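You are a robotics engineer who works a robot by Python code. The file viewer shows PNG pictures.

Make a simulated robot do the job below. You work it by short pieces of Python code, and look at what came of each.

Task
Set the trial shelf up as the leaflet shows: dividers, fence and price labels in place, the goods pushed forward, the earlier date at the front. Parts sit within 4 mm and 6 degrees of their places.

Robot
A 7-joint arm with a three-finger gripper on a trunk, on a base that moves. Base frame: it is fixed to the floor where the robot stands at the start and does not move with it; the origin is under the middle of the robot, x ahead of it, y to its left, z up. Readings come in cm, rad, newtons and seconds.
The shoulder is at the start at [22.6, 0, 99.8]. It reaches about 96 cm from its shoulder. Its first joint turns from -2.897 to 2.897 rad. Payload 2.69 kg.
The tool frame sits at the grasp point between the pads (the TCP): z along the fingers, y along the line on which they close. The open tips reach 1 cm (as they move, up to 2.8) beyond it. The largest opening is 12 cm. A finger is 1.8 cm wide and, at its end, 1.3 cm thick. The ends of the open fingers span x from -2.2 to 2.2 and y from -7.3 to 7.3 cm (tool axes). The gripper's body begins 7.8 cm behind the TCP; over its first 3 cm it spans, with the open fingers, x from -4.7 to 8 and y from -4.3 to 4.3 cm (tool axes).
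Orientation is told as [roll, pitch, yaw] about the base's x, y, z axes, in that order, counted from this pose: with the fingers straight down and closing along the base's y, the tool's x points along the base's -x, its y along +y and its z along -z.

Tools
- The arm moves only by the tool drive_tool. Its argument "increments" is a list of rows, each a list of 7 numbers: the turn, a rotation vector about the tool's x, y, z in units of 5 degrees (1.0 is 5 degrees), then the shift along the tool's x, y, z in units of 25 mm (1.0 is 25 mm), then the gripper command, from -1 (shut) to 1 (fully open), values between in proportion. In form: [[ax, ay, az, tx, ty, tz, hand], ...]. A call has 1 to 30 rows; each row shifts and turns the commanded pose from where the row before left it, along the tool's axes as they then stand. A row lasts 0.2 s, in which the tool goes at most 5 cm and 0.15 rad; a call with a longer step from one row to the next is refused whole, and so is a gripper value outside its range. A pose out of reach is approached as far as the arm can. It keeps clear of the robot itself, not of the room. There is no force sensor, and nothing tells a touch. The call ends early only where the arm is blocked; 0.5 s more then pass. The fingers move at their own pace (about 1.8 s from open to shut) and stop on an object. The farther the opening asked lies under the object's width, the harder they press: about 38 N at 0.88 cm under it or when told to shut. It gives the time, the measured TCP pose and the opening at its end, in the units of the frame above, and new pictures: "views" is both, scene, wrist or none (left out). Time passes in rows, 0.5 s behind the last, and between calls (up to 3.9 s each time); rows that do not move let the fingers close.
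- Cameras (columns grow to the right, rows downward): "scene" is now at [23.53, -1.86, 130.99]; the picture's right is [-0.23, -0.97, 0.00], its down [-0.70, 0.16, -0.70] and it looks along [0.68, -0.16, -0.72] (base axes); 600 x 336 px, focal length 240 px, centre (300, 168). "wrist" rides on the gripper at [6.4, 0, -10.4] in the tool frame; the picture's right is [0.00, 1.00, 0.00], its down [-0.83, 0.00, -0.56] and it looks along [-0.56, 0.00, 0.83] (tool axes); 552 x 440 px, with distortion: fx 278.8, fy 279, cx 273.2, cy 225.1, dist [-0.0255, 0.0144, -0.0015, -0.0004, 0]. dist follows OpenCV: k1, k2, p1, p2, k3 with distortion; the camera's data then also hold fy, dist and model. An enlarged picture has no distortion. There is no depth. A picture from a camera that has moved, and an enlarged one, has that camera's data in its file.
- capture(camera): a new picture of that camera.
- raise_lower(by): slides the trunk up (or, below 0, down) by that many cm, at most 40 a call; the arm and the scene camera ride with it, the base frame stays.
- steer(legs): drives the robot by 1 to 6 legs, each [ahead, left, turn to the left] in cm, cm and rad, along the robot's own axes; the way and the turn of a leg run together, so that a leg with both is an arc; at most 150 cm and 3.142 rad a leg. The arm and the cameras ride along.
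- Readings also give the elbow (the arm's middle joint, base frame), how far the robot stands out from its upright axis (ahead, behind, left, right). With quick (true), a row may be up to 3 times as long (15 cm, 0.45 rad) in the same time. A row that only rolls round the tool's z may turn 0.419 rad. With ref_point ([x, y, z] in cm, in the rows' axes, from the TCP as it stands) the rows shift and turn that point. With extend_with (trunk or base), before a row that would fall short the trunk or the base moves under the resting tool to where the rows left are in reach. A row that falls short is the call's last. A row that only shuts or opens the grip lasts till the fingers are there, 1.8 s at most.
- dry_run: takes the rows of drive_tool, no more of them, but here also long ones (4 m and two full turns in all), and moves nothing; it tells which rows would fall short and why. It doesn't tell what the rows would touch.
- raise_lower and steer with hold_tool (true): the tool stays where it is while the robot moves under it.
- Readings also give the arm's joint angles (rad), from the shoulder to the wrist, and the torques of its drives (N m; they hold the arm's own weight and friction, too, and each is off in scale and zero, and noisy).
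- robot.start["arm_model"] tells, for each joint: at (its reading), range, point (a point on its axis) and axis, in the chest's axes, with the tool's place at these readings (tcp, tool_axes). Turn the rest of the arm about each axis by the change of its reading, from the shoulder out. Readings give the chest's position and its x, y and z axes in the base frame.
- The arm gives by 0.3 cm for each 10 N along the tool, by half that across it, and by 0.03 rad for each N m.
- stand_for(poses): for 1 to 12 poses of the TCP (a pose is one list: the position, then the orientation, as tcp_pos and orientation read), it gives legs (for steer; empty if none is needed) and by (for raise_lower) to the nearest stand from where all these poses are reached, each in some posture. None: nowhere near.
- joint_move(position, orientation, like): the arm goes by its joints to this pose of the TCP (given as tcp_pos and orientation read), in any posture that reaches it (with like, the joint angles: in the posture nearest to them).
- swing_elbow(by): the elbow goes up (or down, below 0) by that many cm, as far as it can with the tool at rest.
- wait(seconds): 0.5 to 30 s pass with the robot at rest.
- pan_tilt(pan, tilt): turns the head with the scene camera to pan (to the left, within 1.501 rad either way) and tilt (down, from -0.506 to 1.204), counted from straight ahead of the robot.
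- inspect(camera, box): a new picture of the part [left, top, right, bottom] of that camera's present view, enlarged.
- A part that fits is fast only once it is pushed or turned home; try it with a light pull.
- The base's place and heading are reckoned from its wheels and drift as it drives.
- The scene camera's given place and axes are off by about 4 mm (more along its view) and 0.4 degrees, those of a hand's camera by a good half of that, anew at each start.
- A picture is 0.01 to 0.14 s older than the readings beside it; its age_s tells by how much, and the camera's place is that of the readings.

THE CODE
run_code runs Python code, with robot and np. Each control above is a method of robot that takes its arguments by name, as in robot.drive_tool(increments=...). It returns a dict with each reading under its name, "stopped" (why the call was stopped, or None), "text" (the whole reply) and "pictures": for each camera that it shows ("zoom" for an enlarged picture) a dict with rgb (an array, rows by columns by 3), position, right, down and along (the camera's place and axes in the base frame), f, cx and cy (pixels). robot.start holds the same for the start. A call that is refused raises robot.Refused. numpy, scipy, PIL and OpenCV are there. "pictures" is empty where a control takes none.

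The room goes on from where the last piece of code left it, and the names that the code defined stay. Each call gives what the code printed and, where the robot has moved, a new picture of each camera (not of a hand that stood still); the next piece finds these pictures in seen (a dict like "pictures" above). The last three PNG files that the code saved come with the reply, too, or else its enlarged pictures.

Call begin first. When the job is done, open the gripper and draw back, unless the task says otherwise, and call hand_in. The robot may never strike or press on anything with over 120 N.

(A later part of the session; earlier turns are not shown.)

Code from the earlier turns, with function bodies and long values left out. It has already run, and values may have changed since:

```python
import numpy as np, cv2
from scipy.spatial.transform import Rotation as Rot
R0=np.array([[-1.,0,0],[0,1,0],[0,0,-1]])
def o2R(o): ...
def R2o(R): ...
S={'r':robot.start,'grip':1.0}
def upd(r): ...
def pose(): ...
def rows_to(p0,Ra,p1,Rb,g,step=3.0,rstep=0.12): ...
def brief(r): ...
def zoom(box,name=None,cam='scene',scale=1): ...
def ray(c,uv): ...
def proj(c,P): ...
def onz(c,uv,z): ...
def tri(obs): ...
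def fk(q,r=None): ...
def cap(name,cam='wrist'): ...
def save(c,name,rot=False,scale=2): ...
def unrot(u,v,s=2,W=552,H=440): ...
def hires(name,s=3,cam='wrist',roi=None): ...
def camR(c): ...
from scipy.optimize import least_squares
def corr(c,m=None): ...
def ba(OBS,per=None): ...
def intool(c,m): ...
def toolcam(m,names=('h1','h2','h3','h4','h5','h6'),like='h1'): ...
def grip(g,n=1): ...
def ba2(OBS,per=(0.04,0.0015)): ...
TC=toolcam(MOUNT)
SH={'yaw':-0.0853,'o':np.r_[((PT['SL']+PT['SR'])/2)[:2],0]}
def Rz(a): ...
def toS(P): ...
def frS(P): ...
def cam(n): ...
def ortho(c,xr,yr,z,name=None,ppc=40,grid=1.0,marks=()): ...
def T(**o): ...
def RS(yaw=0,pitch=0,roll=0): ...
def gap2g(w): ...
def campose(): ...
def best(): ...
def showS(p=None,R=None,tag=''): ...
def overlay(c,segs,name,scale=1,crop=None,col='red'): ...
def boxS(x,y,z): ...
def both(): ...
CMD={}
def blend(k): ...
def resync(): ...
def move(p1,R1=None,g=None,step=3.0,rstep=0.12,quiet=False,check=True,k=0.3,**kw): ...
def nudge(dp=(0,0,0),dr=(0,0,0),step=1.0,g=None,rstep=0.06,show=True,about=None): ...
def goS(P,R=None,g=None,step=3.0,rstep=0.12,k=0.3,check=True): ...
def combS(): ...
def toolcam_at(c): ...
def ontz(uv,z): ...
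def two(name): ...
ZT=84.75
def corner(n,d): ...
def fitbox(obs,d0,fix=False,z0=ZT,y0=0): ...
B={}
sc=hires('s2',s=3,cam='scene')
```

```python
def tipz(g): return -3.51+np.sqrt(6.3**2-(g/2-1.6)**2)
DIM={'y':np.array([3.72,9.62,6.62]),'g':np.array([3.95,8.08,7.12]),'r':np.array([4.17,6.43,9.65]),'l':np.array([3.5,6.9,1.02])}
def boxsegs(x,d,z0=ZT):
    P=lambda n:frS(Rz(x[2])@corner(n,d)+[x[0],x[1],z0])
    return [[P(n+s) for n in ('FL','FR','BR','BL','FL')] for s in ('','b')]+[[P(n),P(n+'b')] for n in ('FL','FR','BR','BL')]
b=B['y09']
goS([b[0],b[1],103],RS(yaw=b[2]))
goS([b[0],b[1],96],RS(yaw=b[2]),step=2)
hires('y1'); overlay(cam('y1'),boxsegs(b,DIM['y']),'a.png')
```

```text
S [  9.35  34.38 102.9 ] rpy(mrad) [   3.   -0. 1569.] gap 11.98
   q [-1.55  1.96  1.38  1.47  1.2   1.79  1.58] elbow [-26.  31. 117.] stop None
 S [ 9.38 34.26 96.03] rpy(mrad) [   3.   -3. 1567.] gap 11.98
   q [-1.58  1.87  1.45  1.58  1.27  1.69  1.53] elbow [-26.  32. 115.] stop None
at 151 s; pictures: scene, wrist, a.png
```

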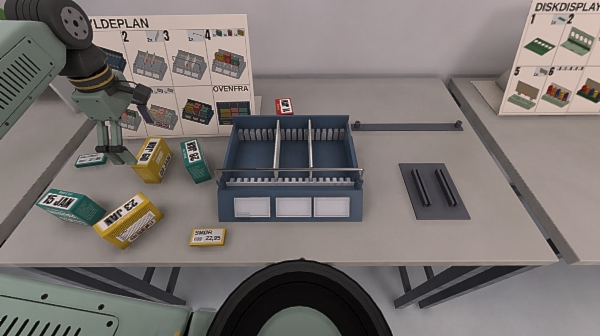

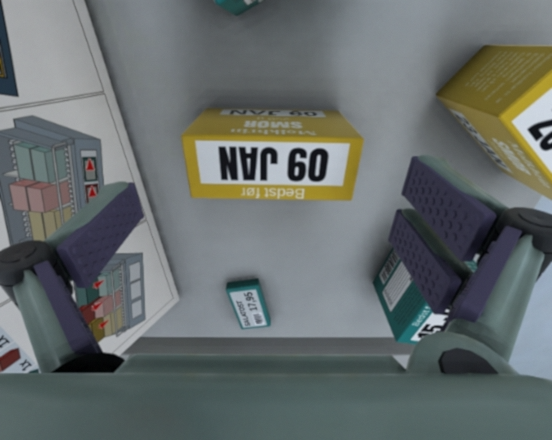

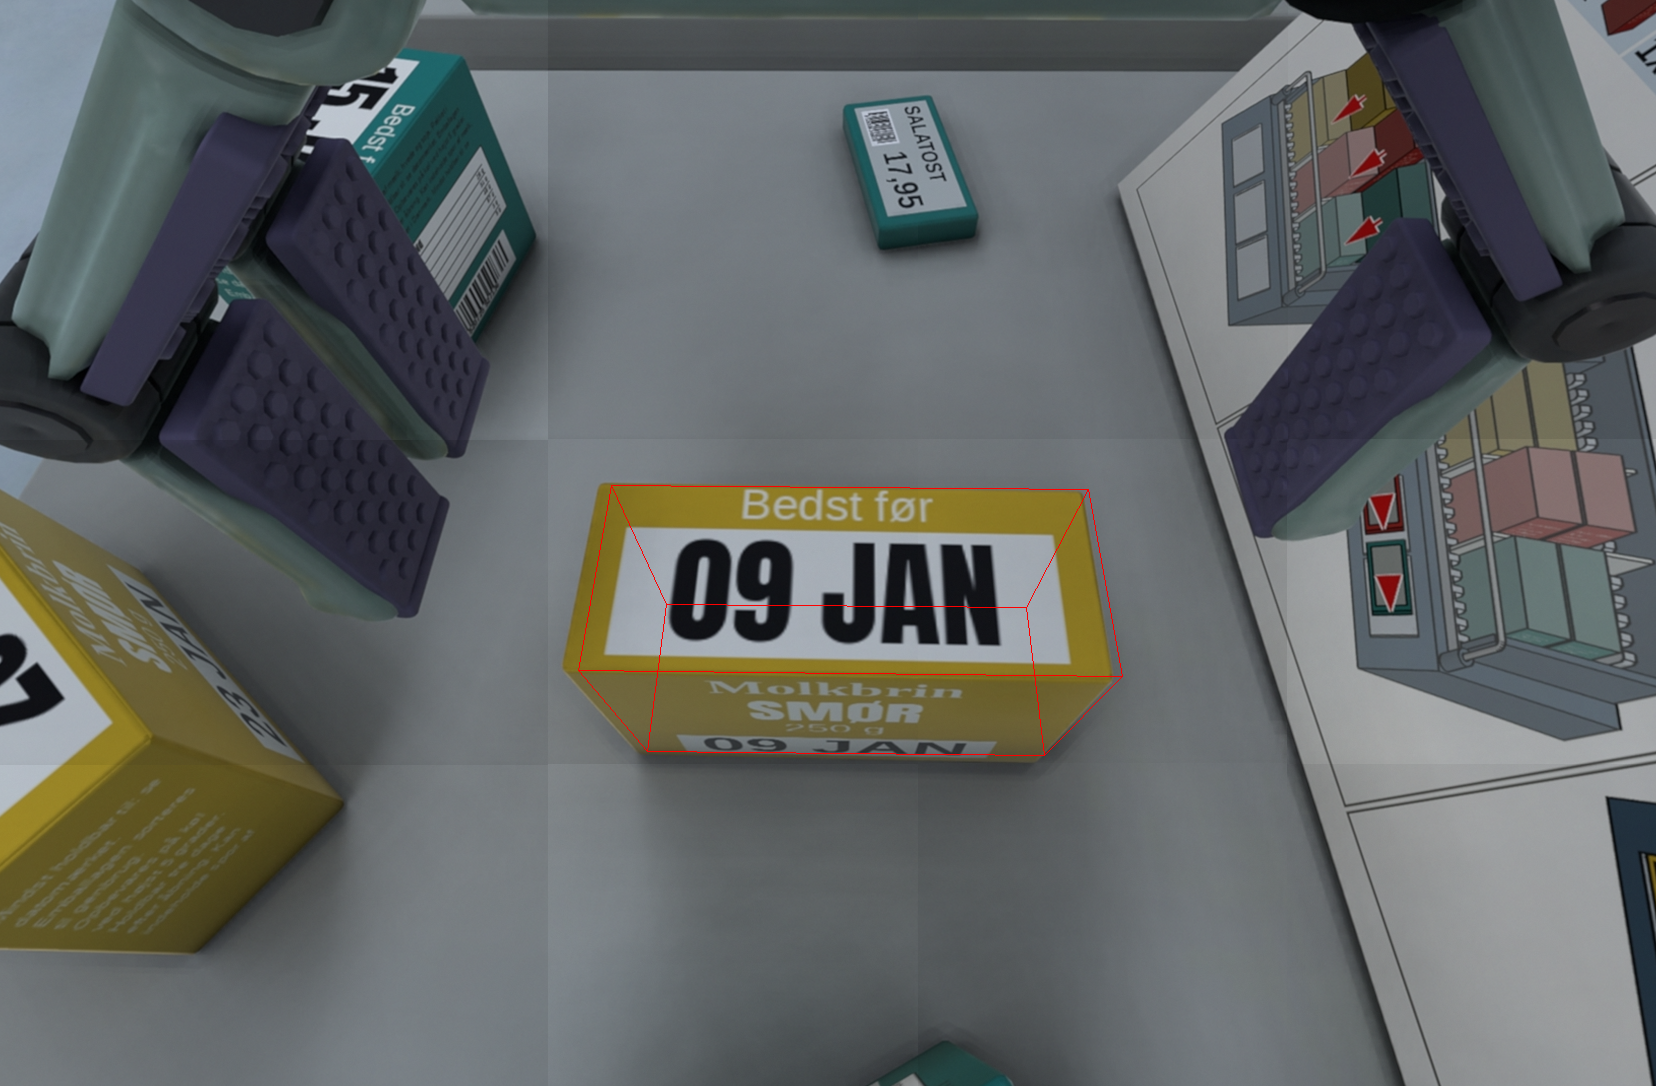

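```python
o={'y1':dict(FL=(562,668),FR=(1114,682),BR=(1083,492),BL=(599,482),FLb=(639,753),FRb=(1041,763))}
x=fitbox(o,DIM['y']); 
pt,Rt=toolcam_at(cam('y1')); showS(pt,Rt)
def rel(x,name,back=0.0,flip=False):
    # shift (shelf axes) and yaw from the tool, as the picture places it, to the pack's middle
    pt,Rt=toolcam_at(cam(name)); yaw=R2o(Rz(SH['yaw']).T@Rt)[2]
    tgt=np.array([x[0],x[1],0])+Rz(x[2])@[back,0,0]
    dy=(x[2]+(np.pi if flip else 0)-yaw+np.pi)%(2*np.pi)-np.pi
    return (tgt-toS(pt))[:2],dy,toS(pt)[2]
print(rel(x,'y1',0.4))
```

```text
fit [ 9.205 34.239  1.553  3.744  9.689  6.748] rms 1.3
 S [ 9.32 34.32 96.  ] rpy(mrad) [   4.   -3. 1568.] gap 11.98
(array([-0.107,  0.323]), np.float64(-0.01519309146325254), np.float64(96.00445278210317))
at 151 s; pictures: none, as the robot has not moved
```

```python
DIM['y']=np.array([3.73,9.65,6.7])
dxy,dyaw,zt=rel(x,'y1',0.4)
ztop=ZT+DIM['y'][2]
nudge((dxy[0],dxy[1],0),(0,0,dyaw),g=gap2g(11))
nudge((0,0,ztop-0.85+tipz(9.65)-zt),step=1)
grip(gap2g(9.65-0.75)); grip(S['grip']); showS()
nudge((0,0,2),step=0.5)
save(hires('y2'),'a.png',scale=1)
z=zoom([100,130,200,190],'b.png',scale=2)
```

```text
S [ 9.34 34.74 95.99] rpy(mrad) [   3.   -3. 1549.] gap 10.96
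     cmd [ 9.29 34.62 96.01] tq [0.39, 27.94, -9.06, -2.13, -0.1, 0.02, -0.03]
 S [ 9.17 34.72 92.48] rpy(mrad) [   3.   -3. 1549.] gap 10.96
     cmd [ 9.29 34.62 92.51] tq [-0.42, 26.66, -9.18, -2.42, -0.06, -0.02, -0.05]
t 154.3 tcp [73.19, 12.55, 92.48] o [0.001, -0.003, 1.462] gap 9.74 stop None elbow [37.6, 13.84, 112.68] q [-1.588, 1.82, 1.489, 1.609, 1.319, 1.642, 1.548]
t 154.6 tcp [73.19, 12.56, 92.48] o [0.001, -0.003, 1.462] gap 9.74 stop None elbow [37.6, 13.84, 112.68] q [-1.588, 1.82, 1.489, 1.609, 1.319, 1.642, 1.548]
 S [ 9.16 34.71 92.48] rpy(mrad) [   2.   -3. 1549.] gap 9.74
 S [ 9.28 34.74 94.45] rpy(mrad) [   2.   -3. 1550.] gap 9.74
     cmd [ 9.29 34.62 94.51] tq [0.66, 28.75, -9.97, -3.15, -0.2, 0.06, 0.02]
at 156 s; pictures: scene, wrist, a.png, b.png
```

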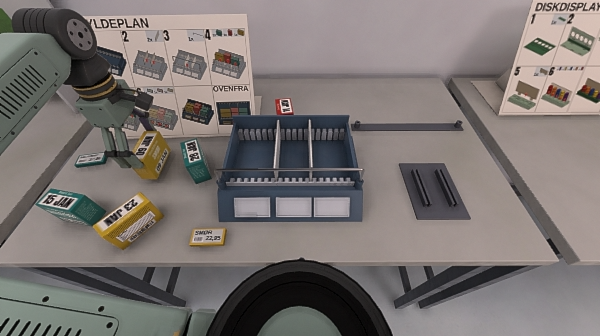

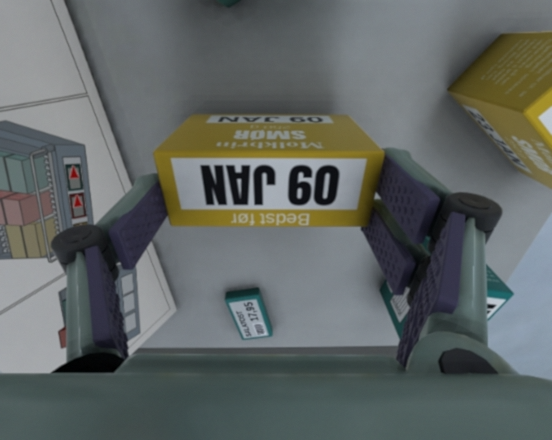

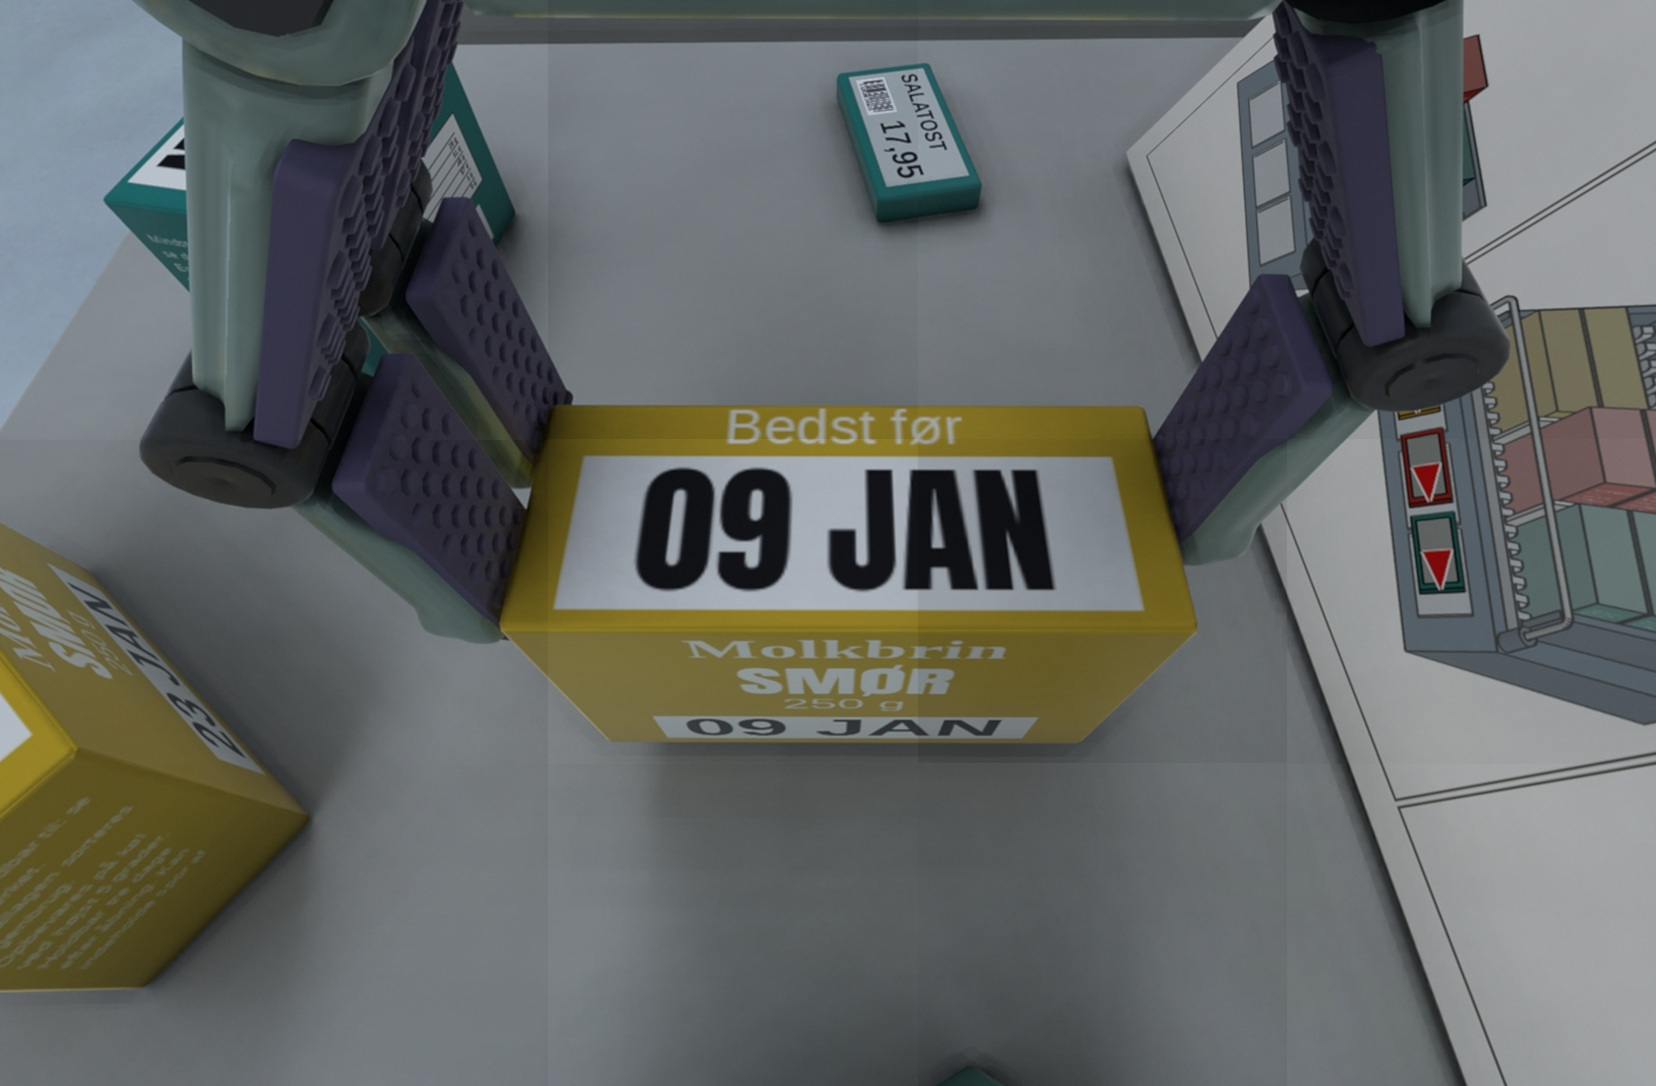

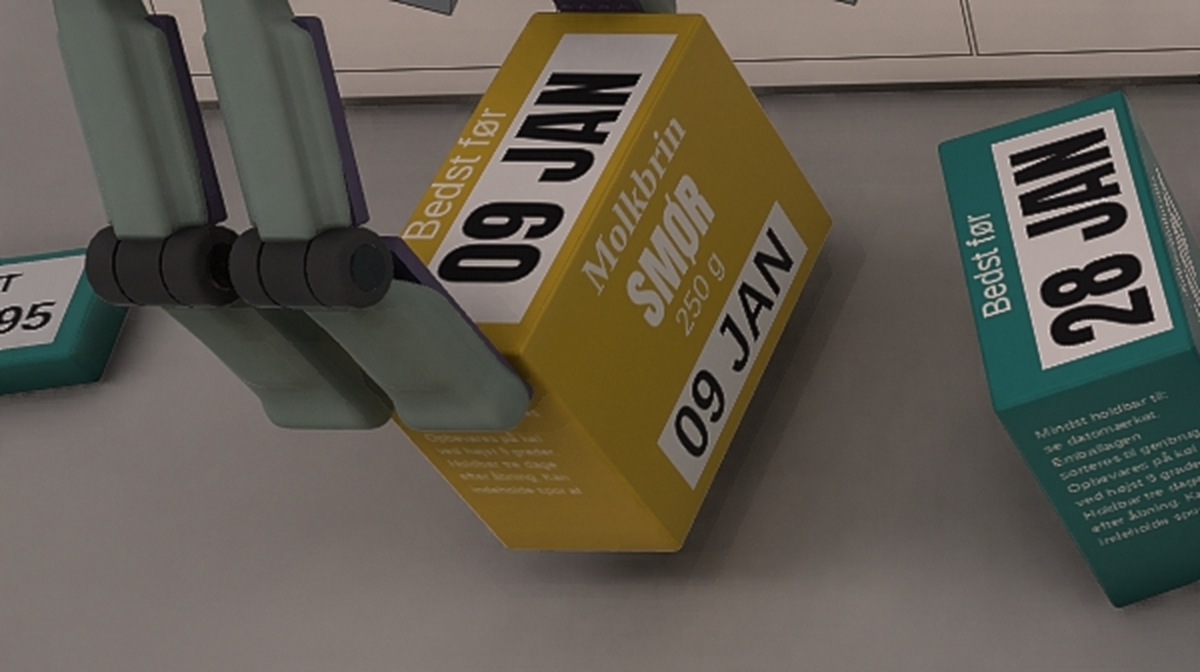

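```python
DIM['y']=np.array([3.78,9.8,6.75])
def inhand(o,d,flip=False):
    # pose of the box (origin: middle of its bottom) in the tool frame
    Rb0=R0.T@Rz(np.pi if flip else 0)
    def res(x):
        Rb=Rot.from_rotvec(x[3:]).as_matrix()@Rb0
        return np.concatenate([proj(TC,Rb@corner(n,d)+x[:3])[0]-uv for n,uv in o.items()]+[x[3:]/0.03])
    s=least_squares(res,[0,0,d[2]+1,0,0,0]);x=s.x
    Rb=Rot.from_rotvec(x[3:]).as_matrix()@Rb0
    print('in hand bottom',x[:3].round(2),'top',(Rb@[0,0,d[2]]+x[:3]).round(2),'rot mrad',(x[3:]*1000).round(0),'rms',np.sqrt(np.mean(s.fun**2)).round(1))
    return x[:3],Rb
H=inhand(dict(FL=(501,629),FR=(1197,631),BR=(1143,407),BL=(553,404),FLb=(609,741),FRb=(1081,743)),DIM['y'])
goS([9.3,34.6,107],RS(yaw=1.55),step=2)
goS([5,20,107],RS(yaw=0.8),step=2,rstep=0.08)
goS([4.4,8.33,106.5],RS(yaw=0),step=2,rstep=0.08)
goS([4.4,8.33,104.3],RS(yaw=0),step=1)
hires('y3'); c=cam('y3'); overlay(c,combS()+boxS((0.7,15.4),(2.82,3.18),(89.7,95.75))+boxS((0.65,15.45),(13.5,14),(89.7,94.7)),'a.png'); showS(*toolcam_at(c))
z=zoom([205,130,305,200],'b.png',scale=2)
```

```text
in hand bottom [ 0.43 -0.04  7.99] top [ 0.36 -0.01  1.24] rot mrad [ 4. 10. -3.] rms 0.8
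 S [  9.25  34.69 106.86] rpy(mrad) [   2.   -2. 1550.] gap 9.74
   q [-1.52  1.96  1.3   1.39  1.22  1.89  1.61] elbow [-25.  31. 118.] stop None
 S [  4.84  20.04 106.97] rpy(mrad) [ -2.  -8. 799.] gap 9.74
   q [-1.58  1.9   1.08  1.86  1.1   1.92  1.89] elbow [-27.  32. 117.] stop None
 S [  4.35   8.44 106.38] rpy(mrad) [ 2. -2. -2.] gap 9.74
   q [-1.4   1.9   1.01  2.02  1.01  1.9   2.34] elbow [-21.  31. 117.] stop None
 S [  4.34   8.38 104.13] rpy(mrad) [ 2. -2.  1.] gap 9.74
   q [-1.41  1.86  1.04  2.06  1.04  1.87  2.32] elbow [-21.  31. 115.] stop None
 S [  4.27   8.46 104.16] rpy(mrad) [ 3. -2.  2.] gap 9.74
at 163 s; pictures: scene, wrist, a.png, b.png
```

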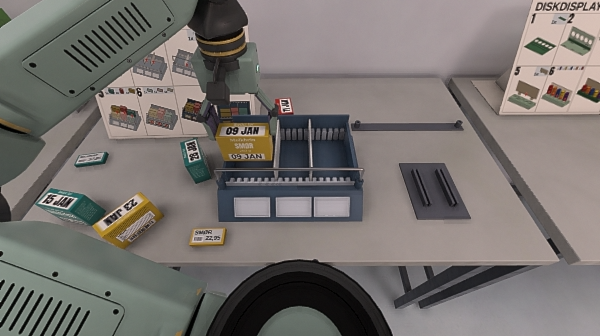

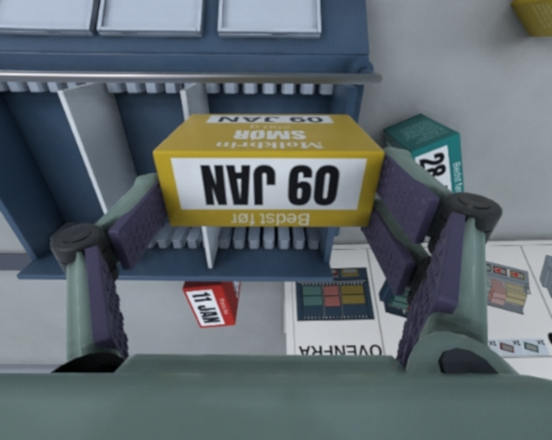

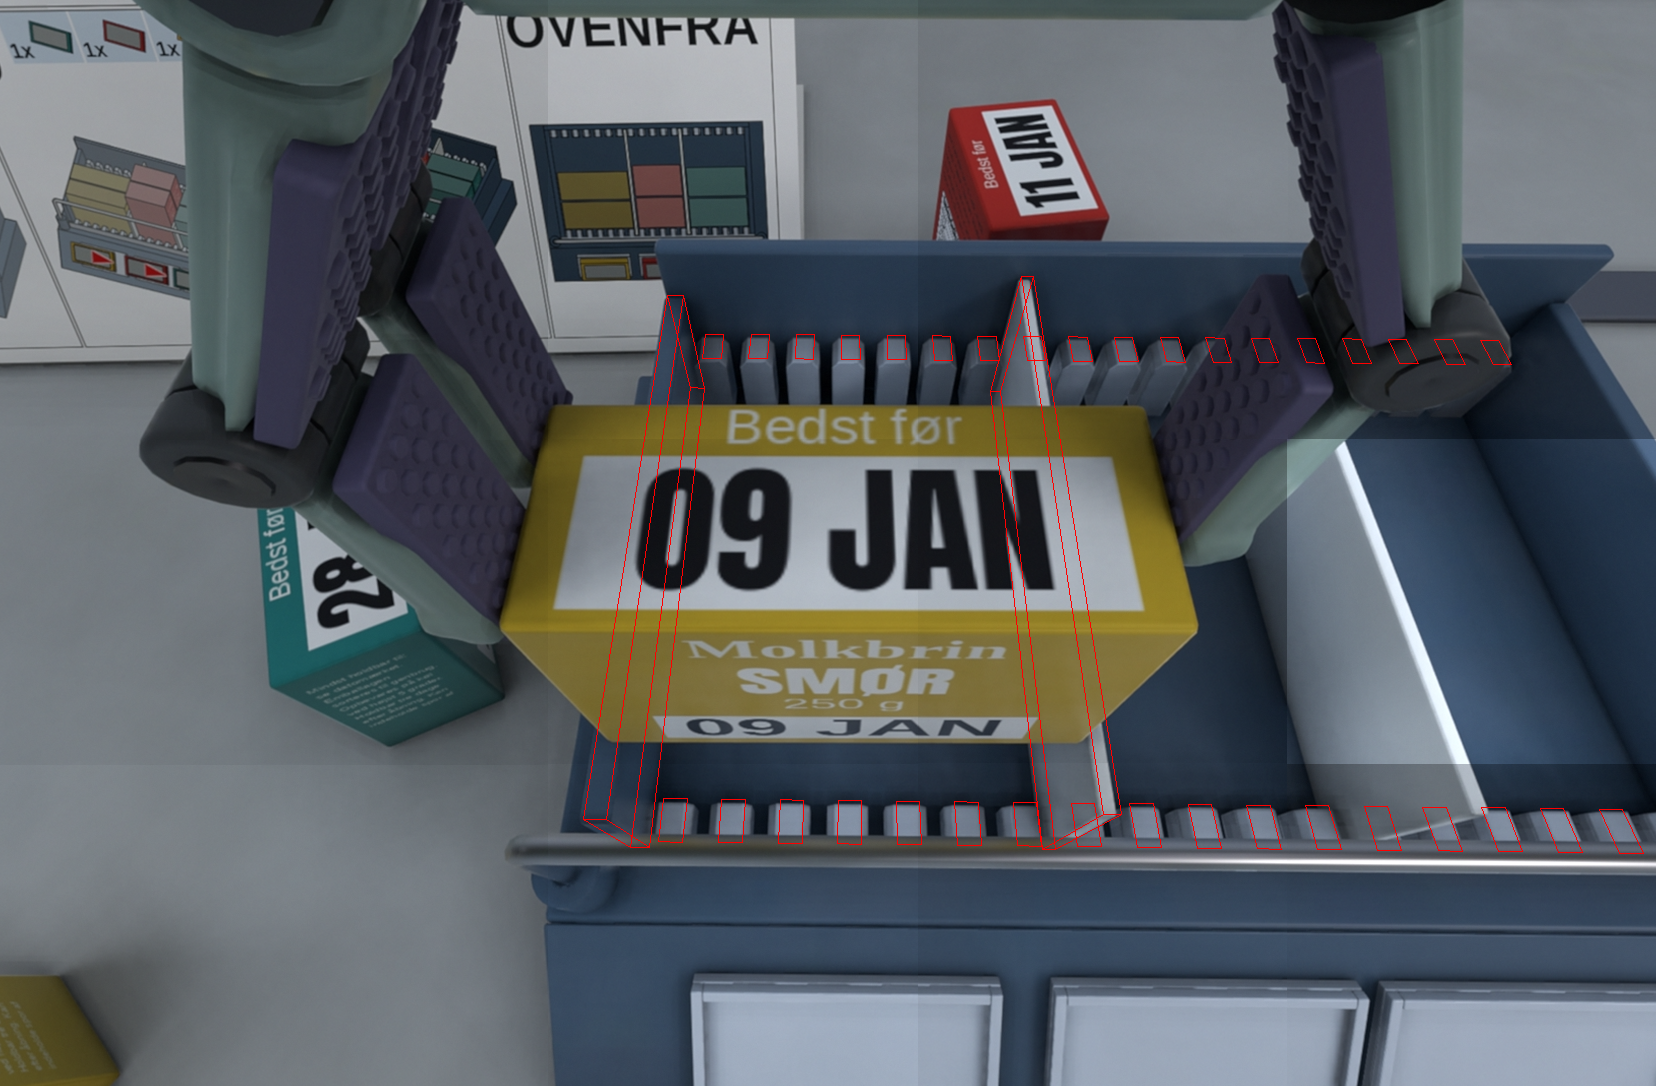

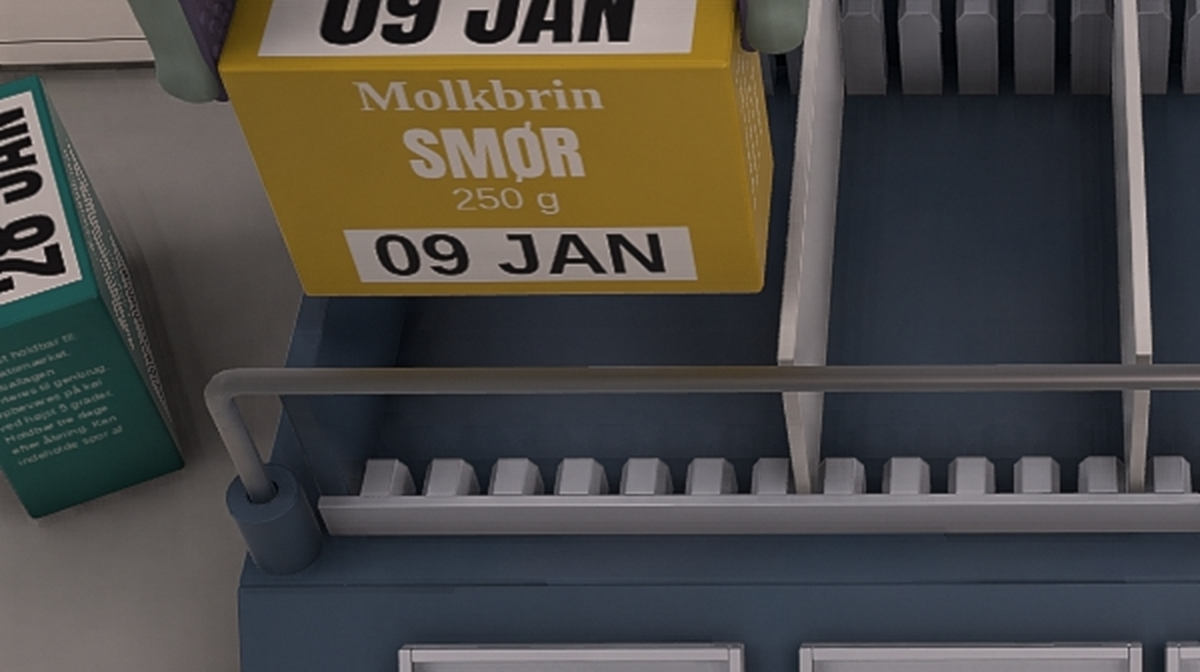

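```python
nudge((0,-0.04,-1.2),step=0.4)
nudge((0,0,-5.0),step=0.6)
nudge((-0.36,0,0),step=0.15)
z=zoom([205,140,305,200],'a.png',scale=2)
nudge((0,0,-0.4),step=0.15)
nudge((0,0,-0.2),step=0.15)
save(hires('y4'),'b.png',scale=1)
```

```text
S [  4.43   8.32 102.96] rpy(mrad) [ 2. -1.  1.] gap 9.74
     cmd [  4.38   8.31 103.05] tq [-0.2, 19.63, -8.75, -4.73, -0.04, 0.07, -0.05]
 S [ 4.37  8.37 98.02] rpy(mrad) [ 2. -3.  1.] gap 9.74
     cmd [ 4.38  8.31 98.05] tq [0.45, 19.71, -8.62, -4.09, -0.07, 0.03, 0.0]
 S [ 3.99  8.32 98.04] rpy(mrad) [ 0. -6. -2.] gap 9.74
     cmd [ 4.02  8.31 98.05] tq [-0.15, 19.2, -8.3, -3.93, -0.53, 0.28, -0.06]
 S [ 4.06  8.3  97.93] rpy(mrad) [-8. -5. -1.] gap 9.74
     cmd [ 4.02  8.31 97.65] tq [-0.78, 18.51, -6.52, -2.11, -0.33, 0.54, -0.08]
 S [ 4.04  8.29 97.81] rpy(mrad) [-14.  -4.  -1.] gap 9.74
     cmd [ 4.02  8.31 97.45] tq [0.42, 18.13, -5.41, -1.45, -0.3, 0.48, -0.06]
at 169 s; pictures: scene, wrist, a.png, b.png
```

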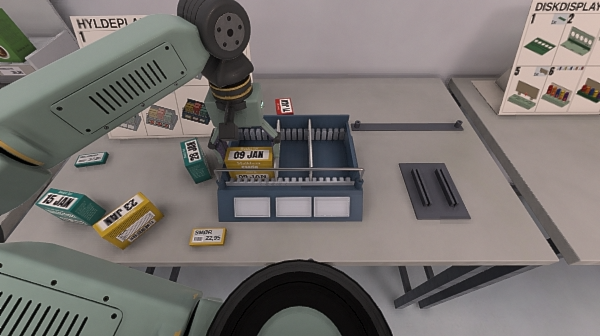

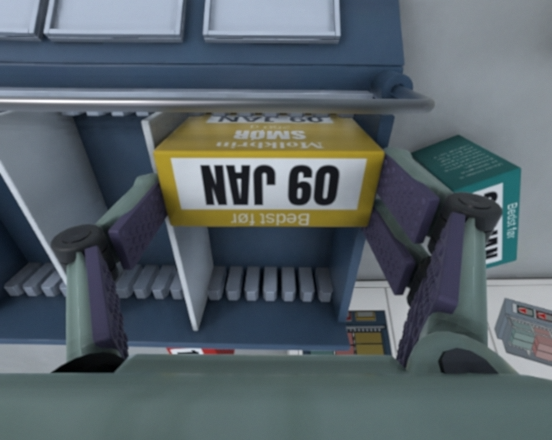

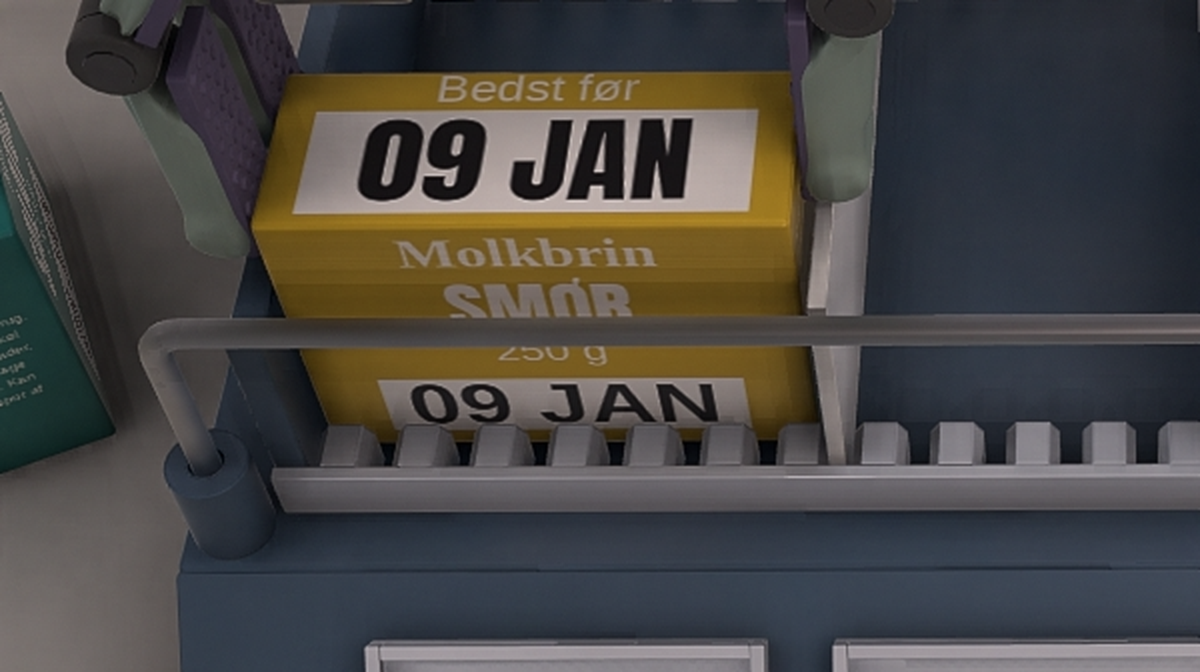

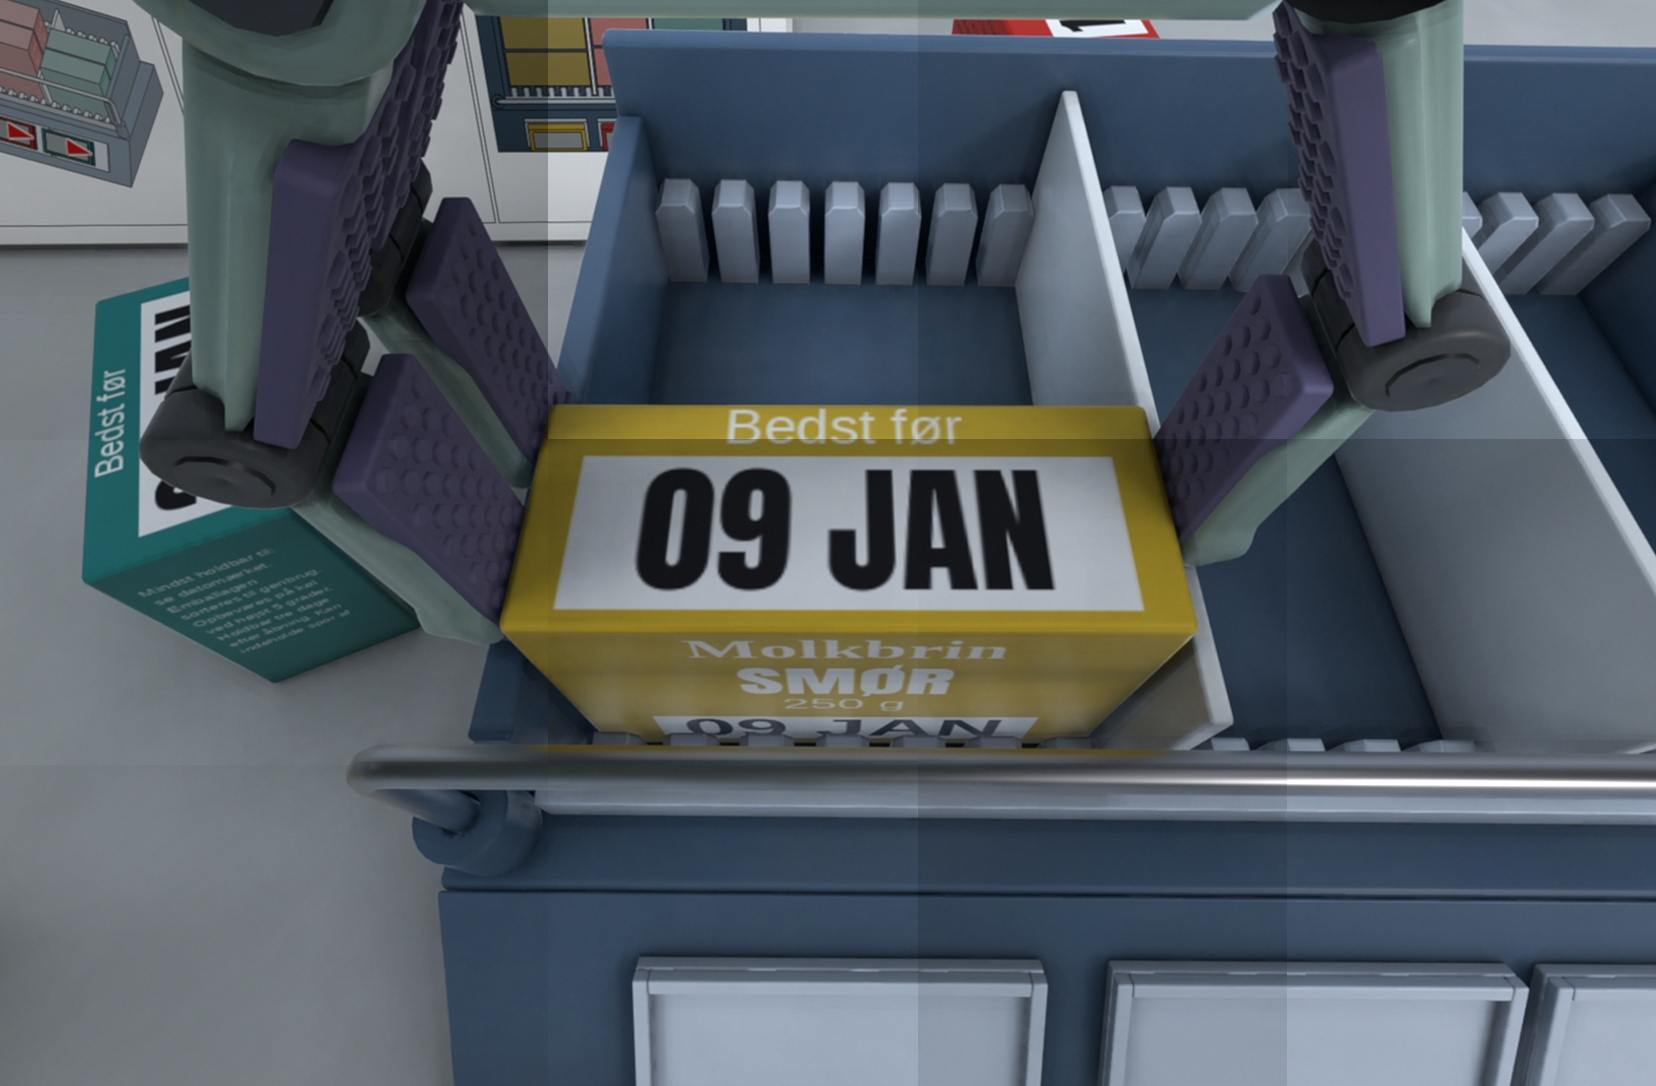

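```python
nudge((0.03,0,0.48),step=0.25)
grip(gap2g(10.5))
nudge((0,0,3),step=0.7)
goS([8.5,8.33,104],RS(yaw=0),g=1,step=2)
def slot(k,row):
    d=DIM[k]; return np.array([1.65+d[0]*(row+0.5),{'y':8.33,'r':-0.75,'g':-9.08}[k],0])
ZF=89.67
hires('y5'); c=cam('y5'); overlay(c,combS()+boxsegs(slot('y',0),DIM['y'],ZF),'a.png'); showS(*toolcam_at(c))
```

```text
S [ 4.06  8.36 97.88] rpy(mrad) [-5.  1. -2.] gap 9.74
     cmd [ 4.05  8.31 97.93] tq [0.72, 20.63, -7.68, -4.19, -0.09, 0.21, -0.2]
t 170.5 tcp [65.87, -13.25, 97.79] o [-0.006, 0.001, -0.089] gap 10.45 stop None elbow [41.31, 12.51, 114.15] q [-1.464, 1.838, 1.171, 2.176, 1.115, 1.726, 2.335]
 S [  4.04   8.32 100.88] rpy(mrad) [-3. -0. -1.] gap 10.45
     cmd [  4.05   8.31 100.93] tq [0.26, 19.76, -7.42, -4.2, -0.14, 0.06, 0.03]
 S [  8.49   8.37 103.87] rpy(mrad) [-5.  2. -3.] gap 11.94
   q [-1.35  1.93  1.14  1.95  1.06  1.8   2.4 ] elbow [-19.  30. 118.] stop None
 S [  8.5    8.41 103.83] rpy(mrad) [-4.  2. -2.] gap 11.94
at 173 s; pictures: scene, wrist, a.png
```

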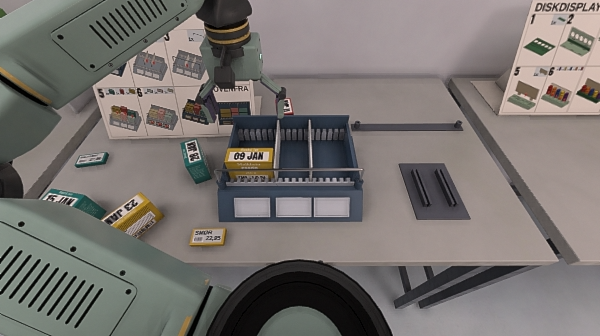

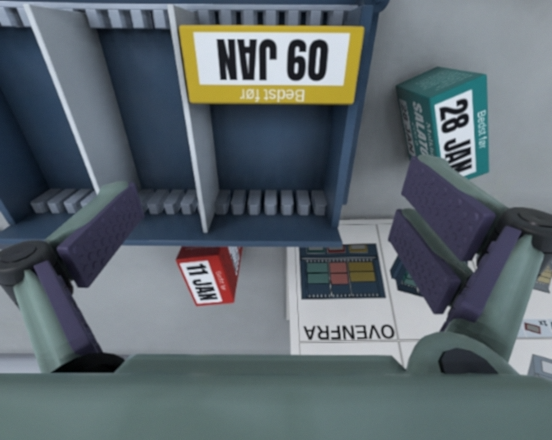

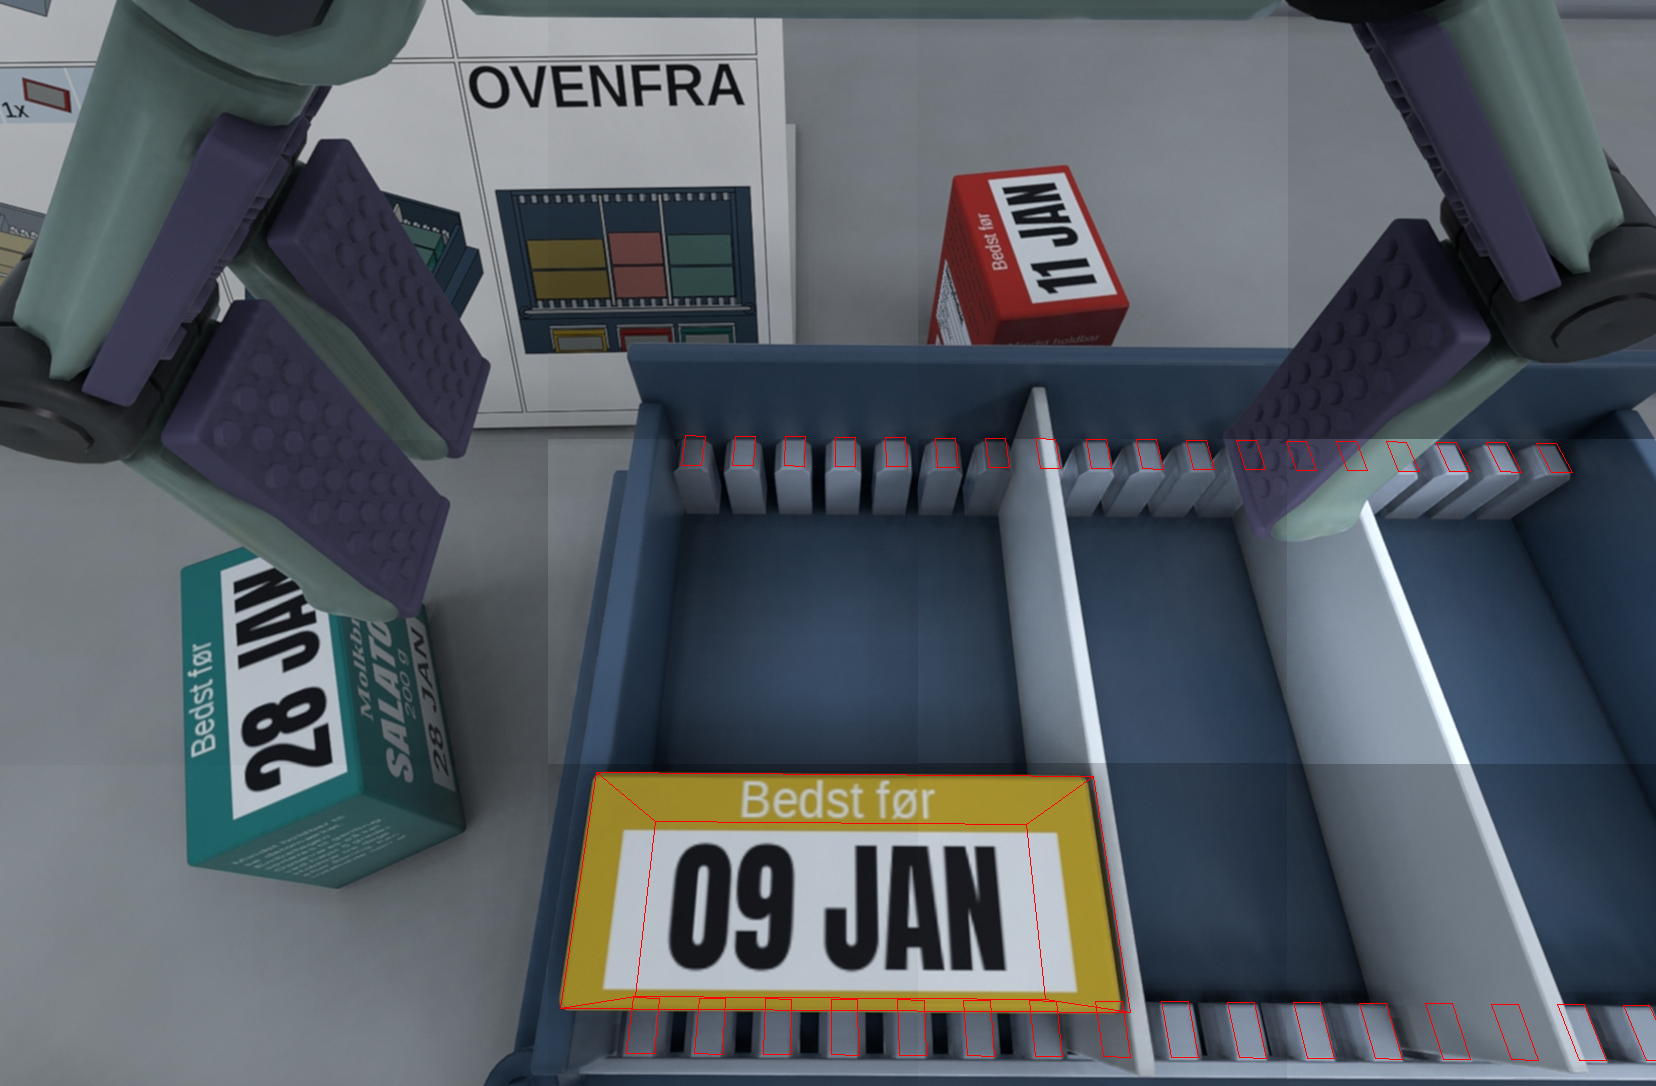

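```python
b=B['g15']
goS([0,28,106],RS(yaw=1.5))
goS([b[0],b[1],103],RS(yaw=b[2]+np.pi))
goS([b[0],b[1],96.5],RS(yaw=b[2]+np.pi),step=2)
hires('g1'); overlay(cam('g1'),boxsegs(b,DIM['g']),'a.png')
```

```text
S [ -0.04  28.05 105.92] rpy(mrad) [  -0.   -1. 1502.] gap 11.94
   q [-1.81  1.94  1.15  1.83  1.09  1.85  1.47] elbow [-34.  31. 118.] stop None
 S [ -4.2   46.49 102.98] rpy(mrad) [   5.   -0. 2970.] gap 11.94
   q [-1.86  1.96  1.4   1.41  1.21  1.79  0.54] elbow [-36.  31. 118.] stop None
 S [-4.28 46.44 96.49] rpy(mrad) [  -4.   -2. 2970.] gap 11.94
   q [-1.89  1.87  1.46  1.52  1.28  1.69  0.5 ] elbow [-37.  32. 115.] stop None
at 180 s; pictures: scene, wrist, a.png
```

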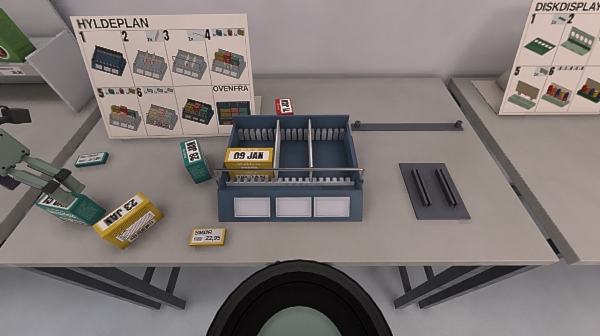

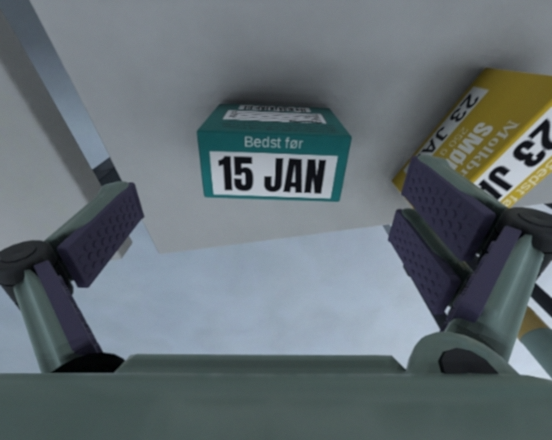

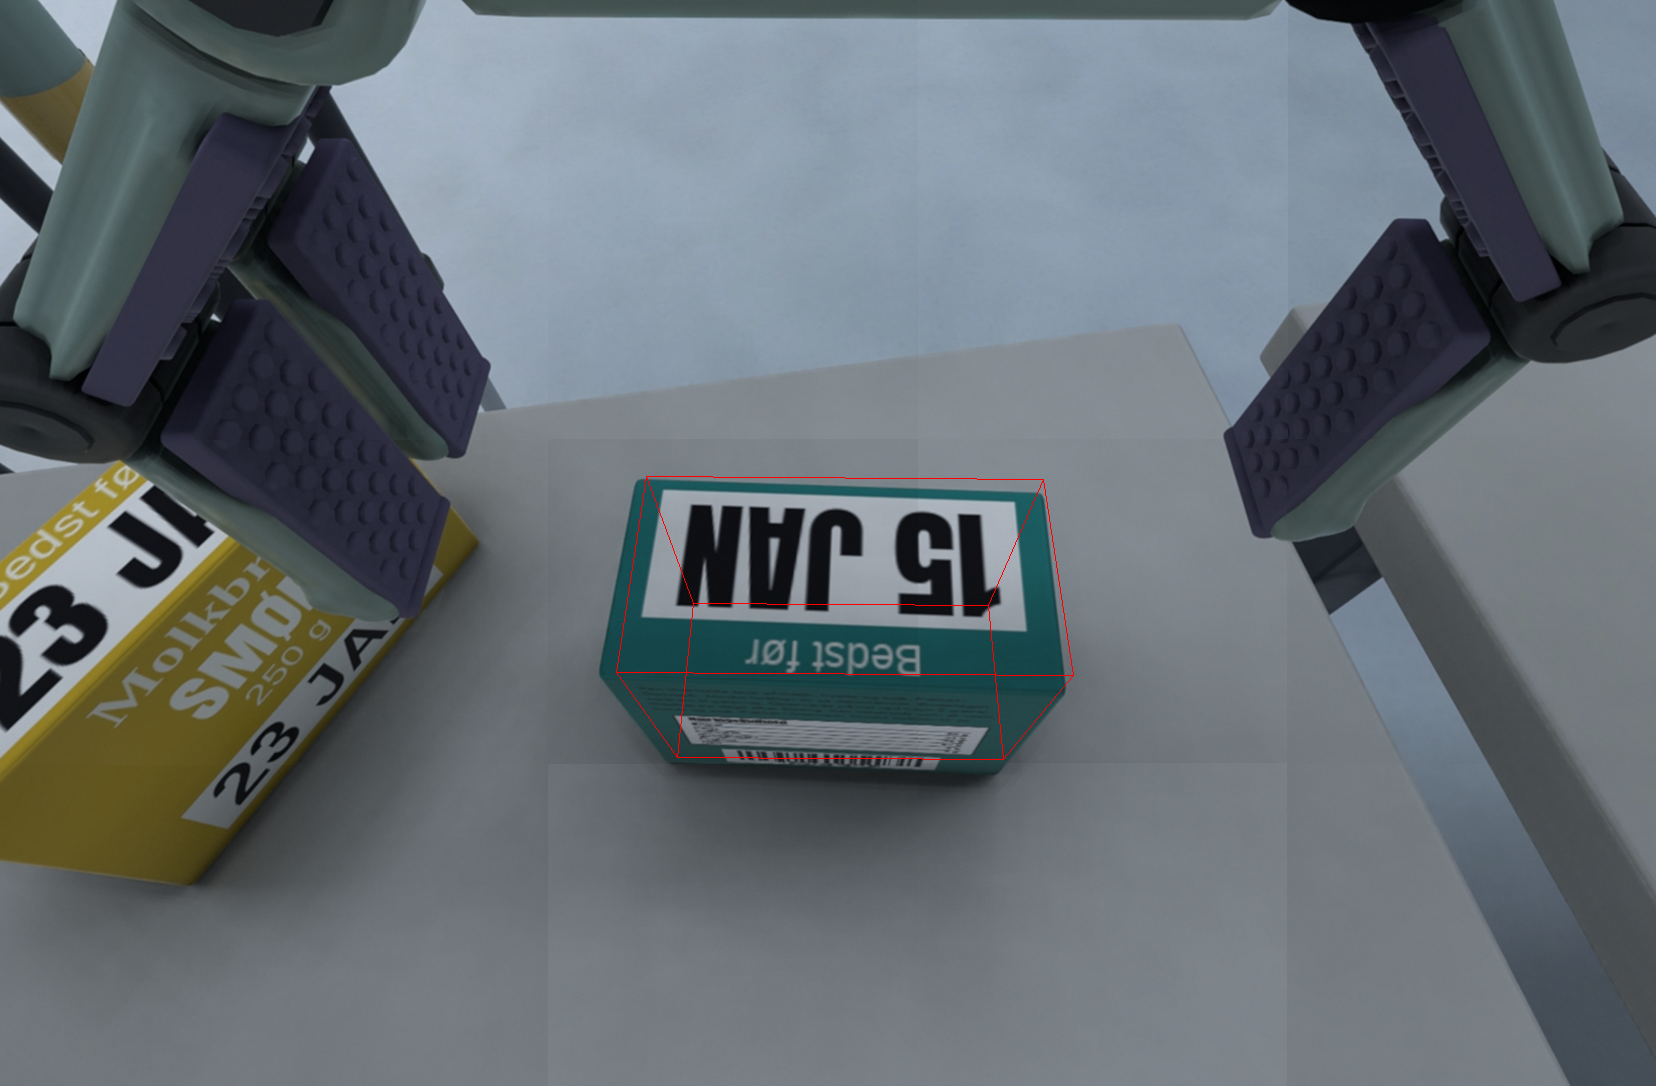

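```python
ZT=84.7
x=fitbox({'g1':dict(FR=(637,479),FL=(1043,494),BL=(1068,693),BR=(598,675),BRb=(670,762),BLb=(999,775))},DIM['g'],z0=ZT)
DIM['g']=np.array([4.0,8.2,7.25])
dxy,dyaw,zt=rel(x,'g1',0.0,flip=True); print(dxy,dyaw,zt)
nudge((dxy[0],dxy[1],0),(0,0,dyaw),g=gap2g(9.8))
nudge((0,0,ZT+7.25-0.92+2.42-zt),step=1)
grip(gap2g(8.2-0.75)); grip(S['grip']); showS()
nudge((0,0,2),step=0.5)
save(hires('g2'),'a.png',scale=1)
```

```text
fit [-4.146 46.308 -0.199  3.883  8.122  7.365] rms 1.2
[ 0.151 -0.16 ] -0.027451194253302447 96.49933403695093
 S [-4.14 46.38 96.49] rpy(mrad) [  -3.   -2. 2946.] gap 9.76
     cmd [-4.2  46.33 96.5 ] tq [0.16, 27.89, -9.22, -2.62, -0.14, -0.01, 0.03]
 S [-4.22 46.34 93.44] rpy(mrad) [  -2.   -2. 2946.] gap 9.76
     cmd [-4.2  46.33 93.45] tq [0.18, 27.89, -9.39, -2.25, -0.15, 0.06, -0.05]
t 183.0 tcp [60.84, 25.34, 93.48] o [-0.002, -0.002, 2.859] gap 8.21 stop None elbow [26.75, 14.13, 113.3] q [-1.894, 1.836, 1.491, 1.553, 1.309, 1.653, 0.51]
t 183.3 tcp [60.84, 25.34, 93.49] o [-0.002, -0.002, 2.859] gap 8.21 stop None elbow [26.75, 14.13, 113.3] q [-1.894, 1.836, 1.491, 1.553, 1.309, 1.653, 0.51]
 S [-4.23 46.32 93.46] rpy(mrad) [  -2.   -2. 2946.] gap 8.21
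 S [-4.16 46.32 95.44] rpy(mrad) [  -2.   -2. 2945.] gap 8.21
     cmd [-4.2  46.33 95.45] tq [0.16, 29.97, -10.23, -2.82, -0.21, 0.02, -0.07]
at 185 s; pictures: scene, wrist, a.png
```

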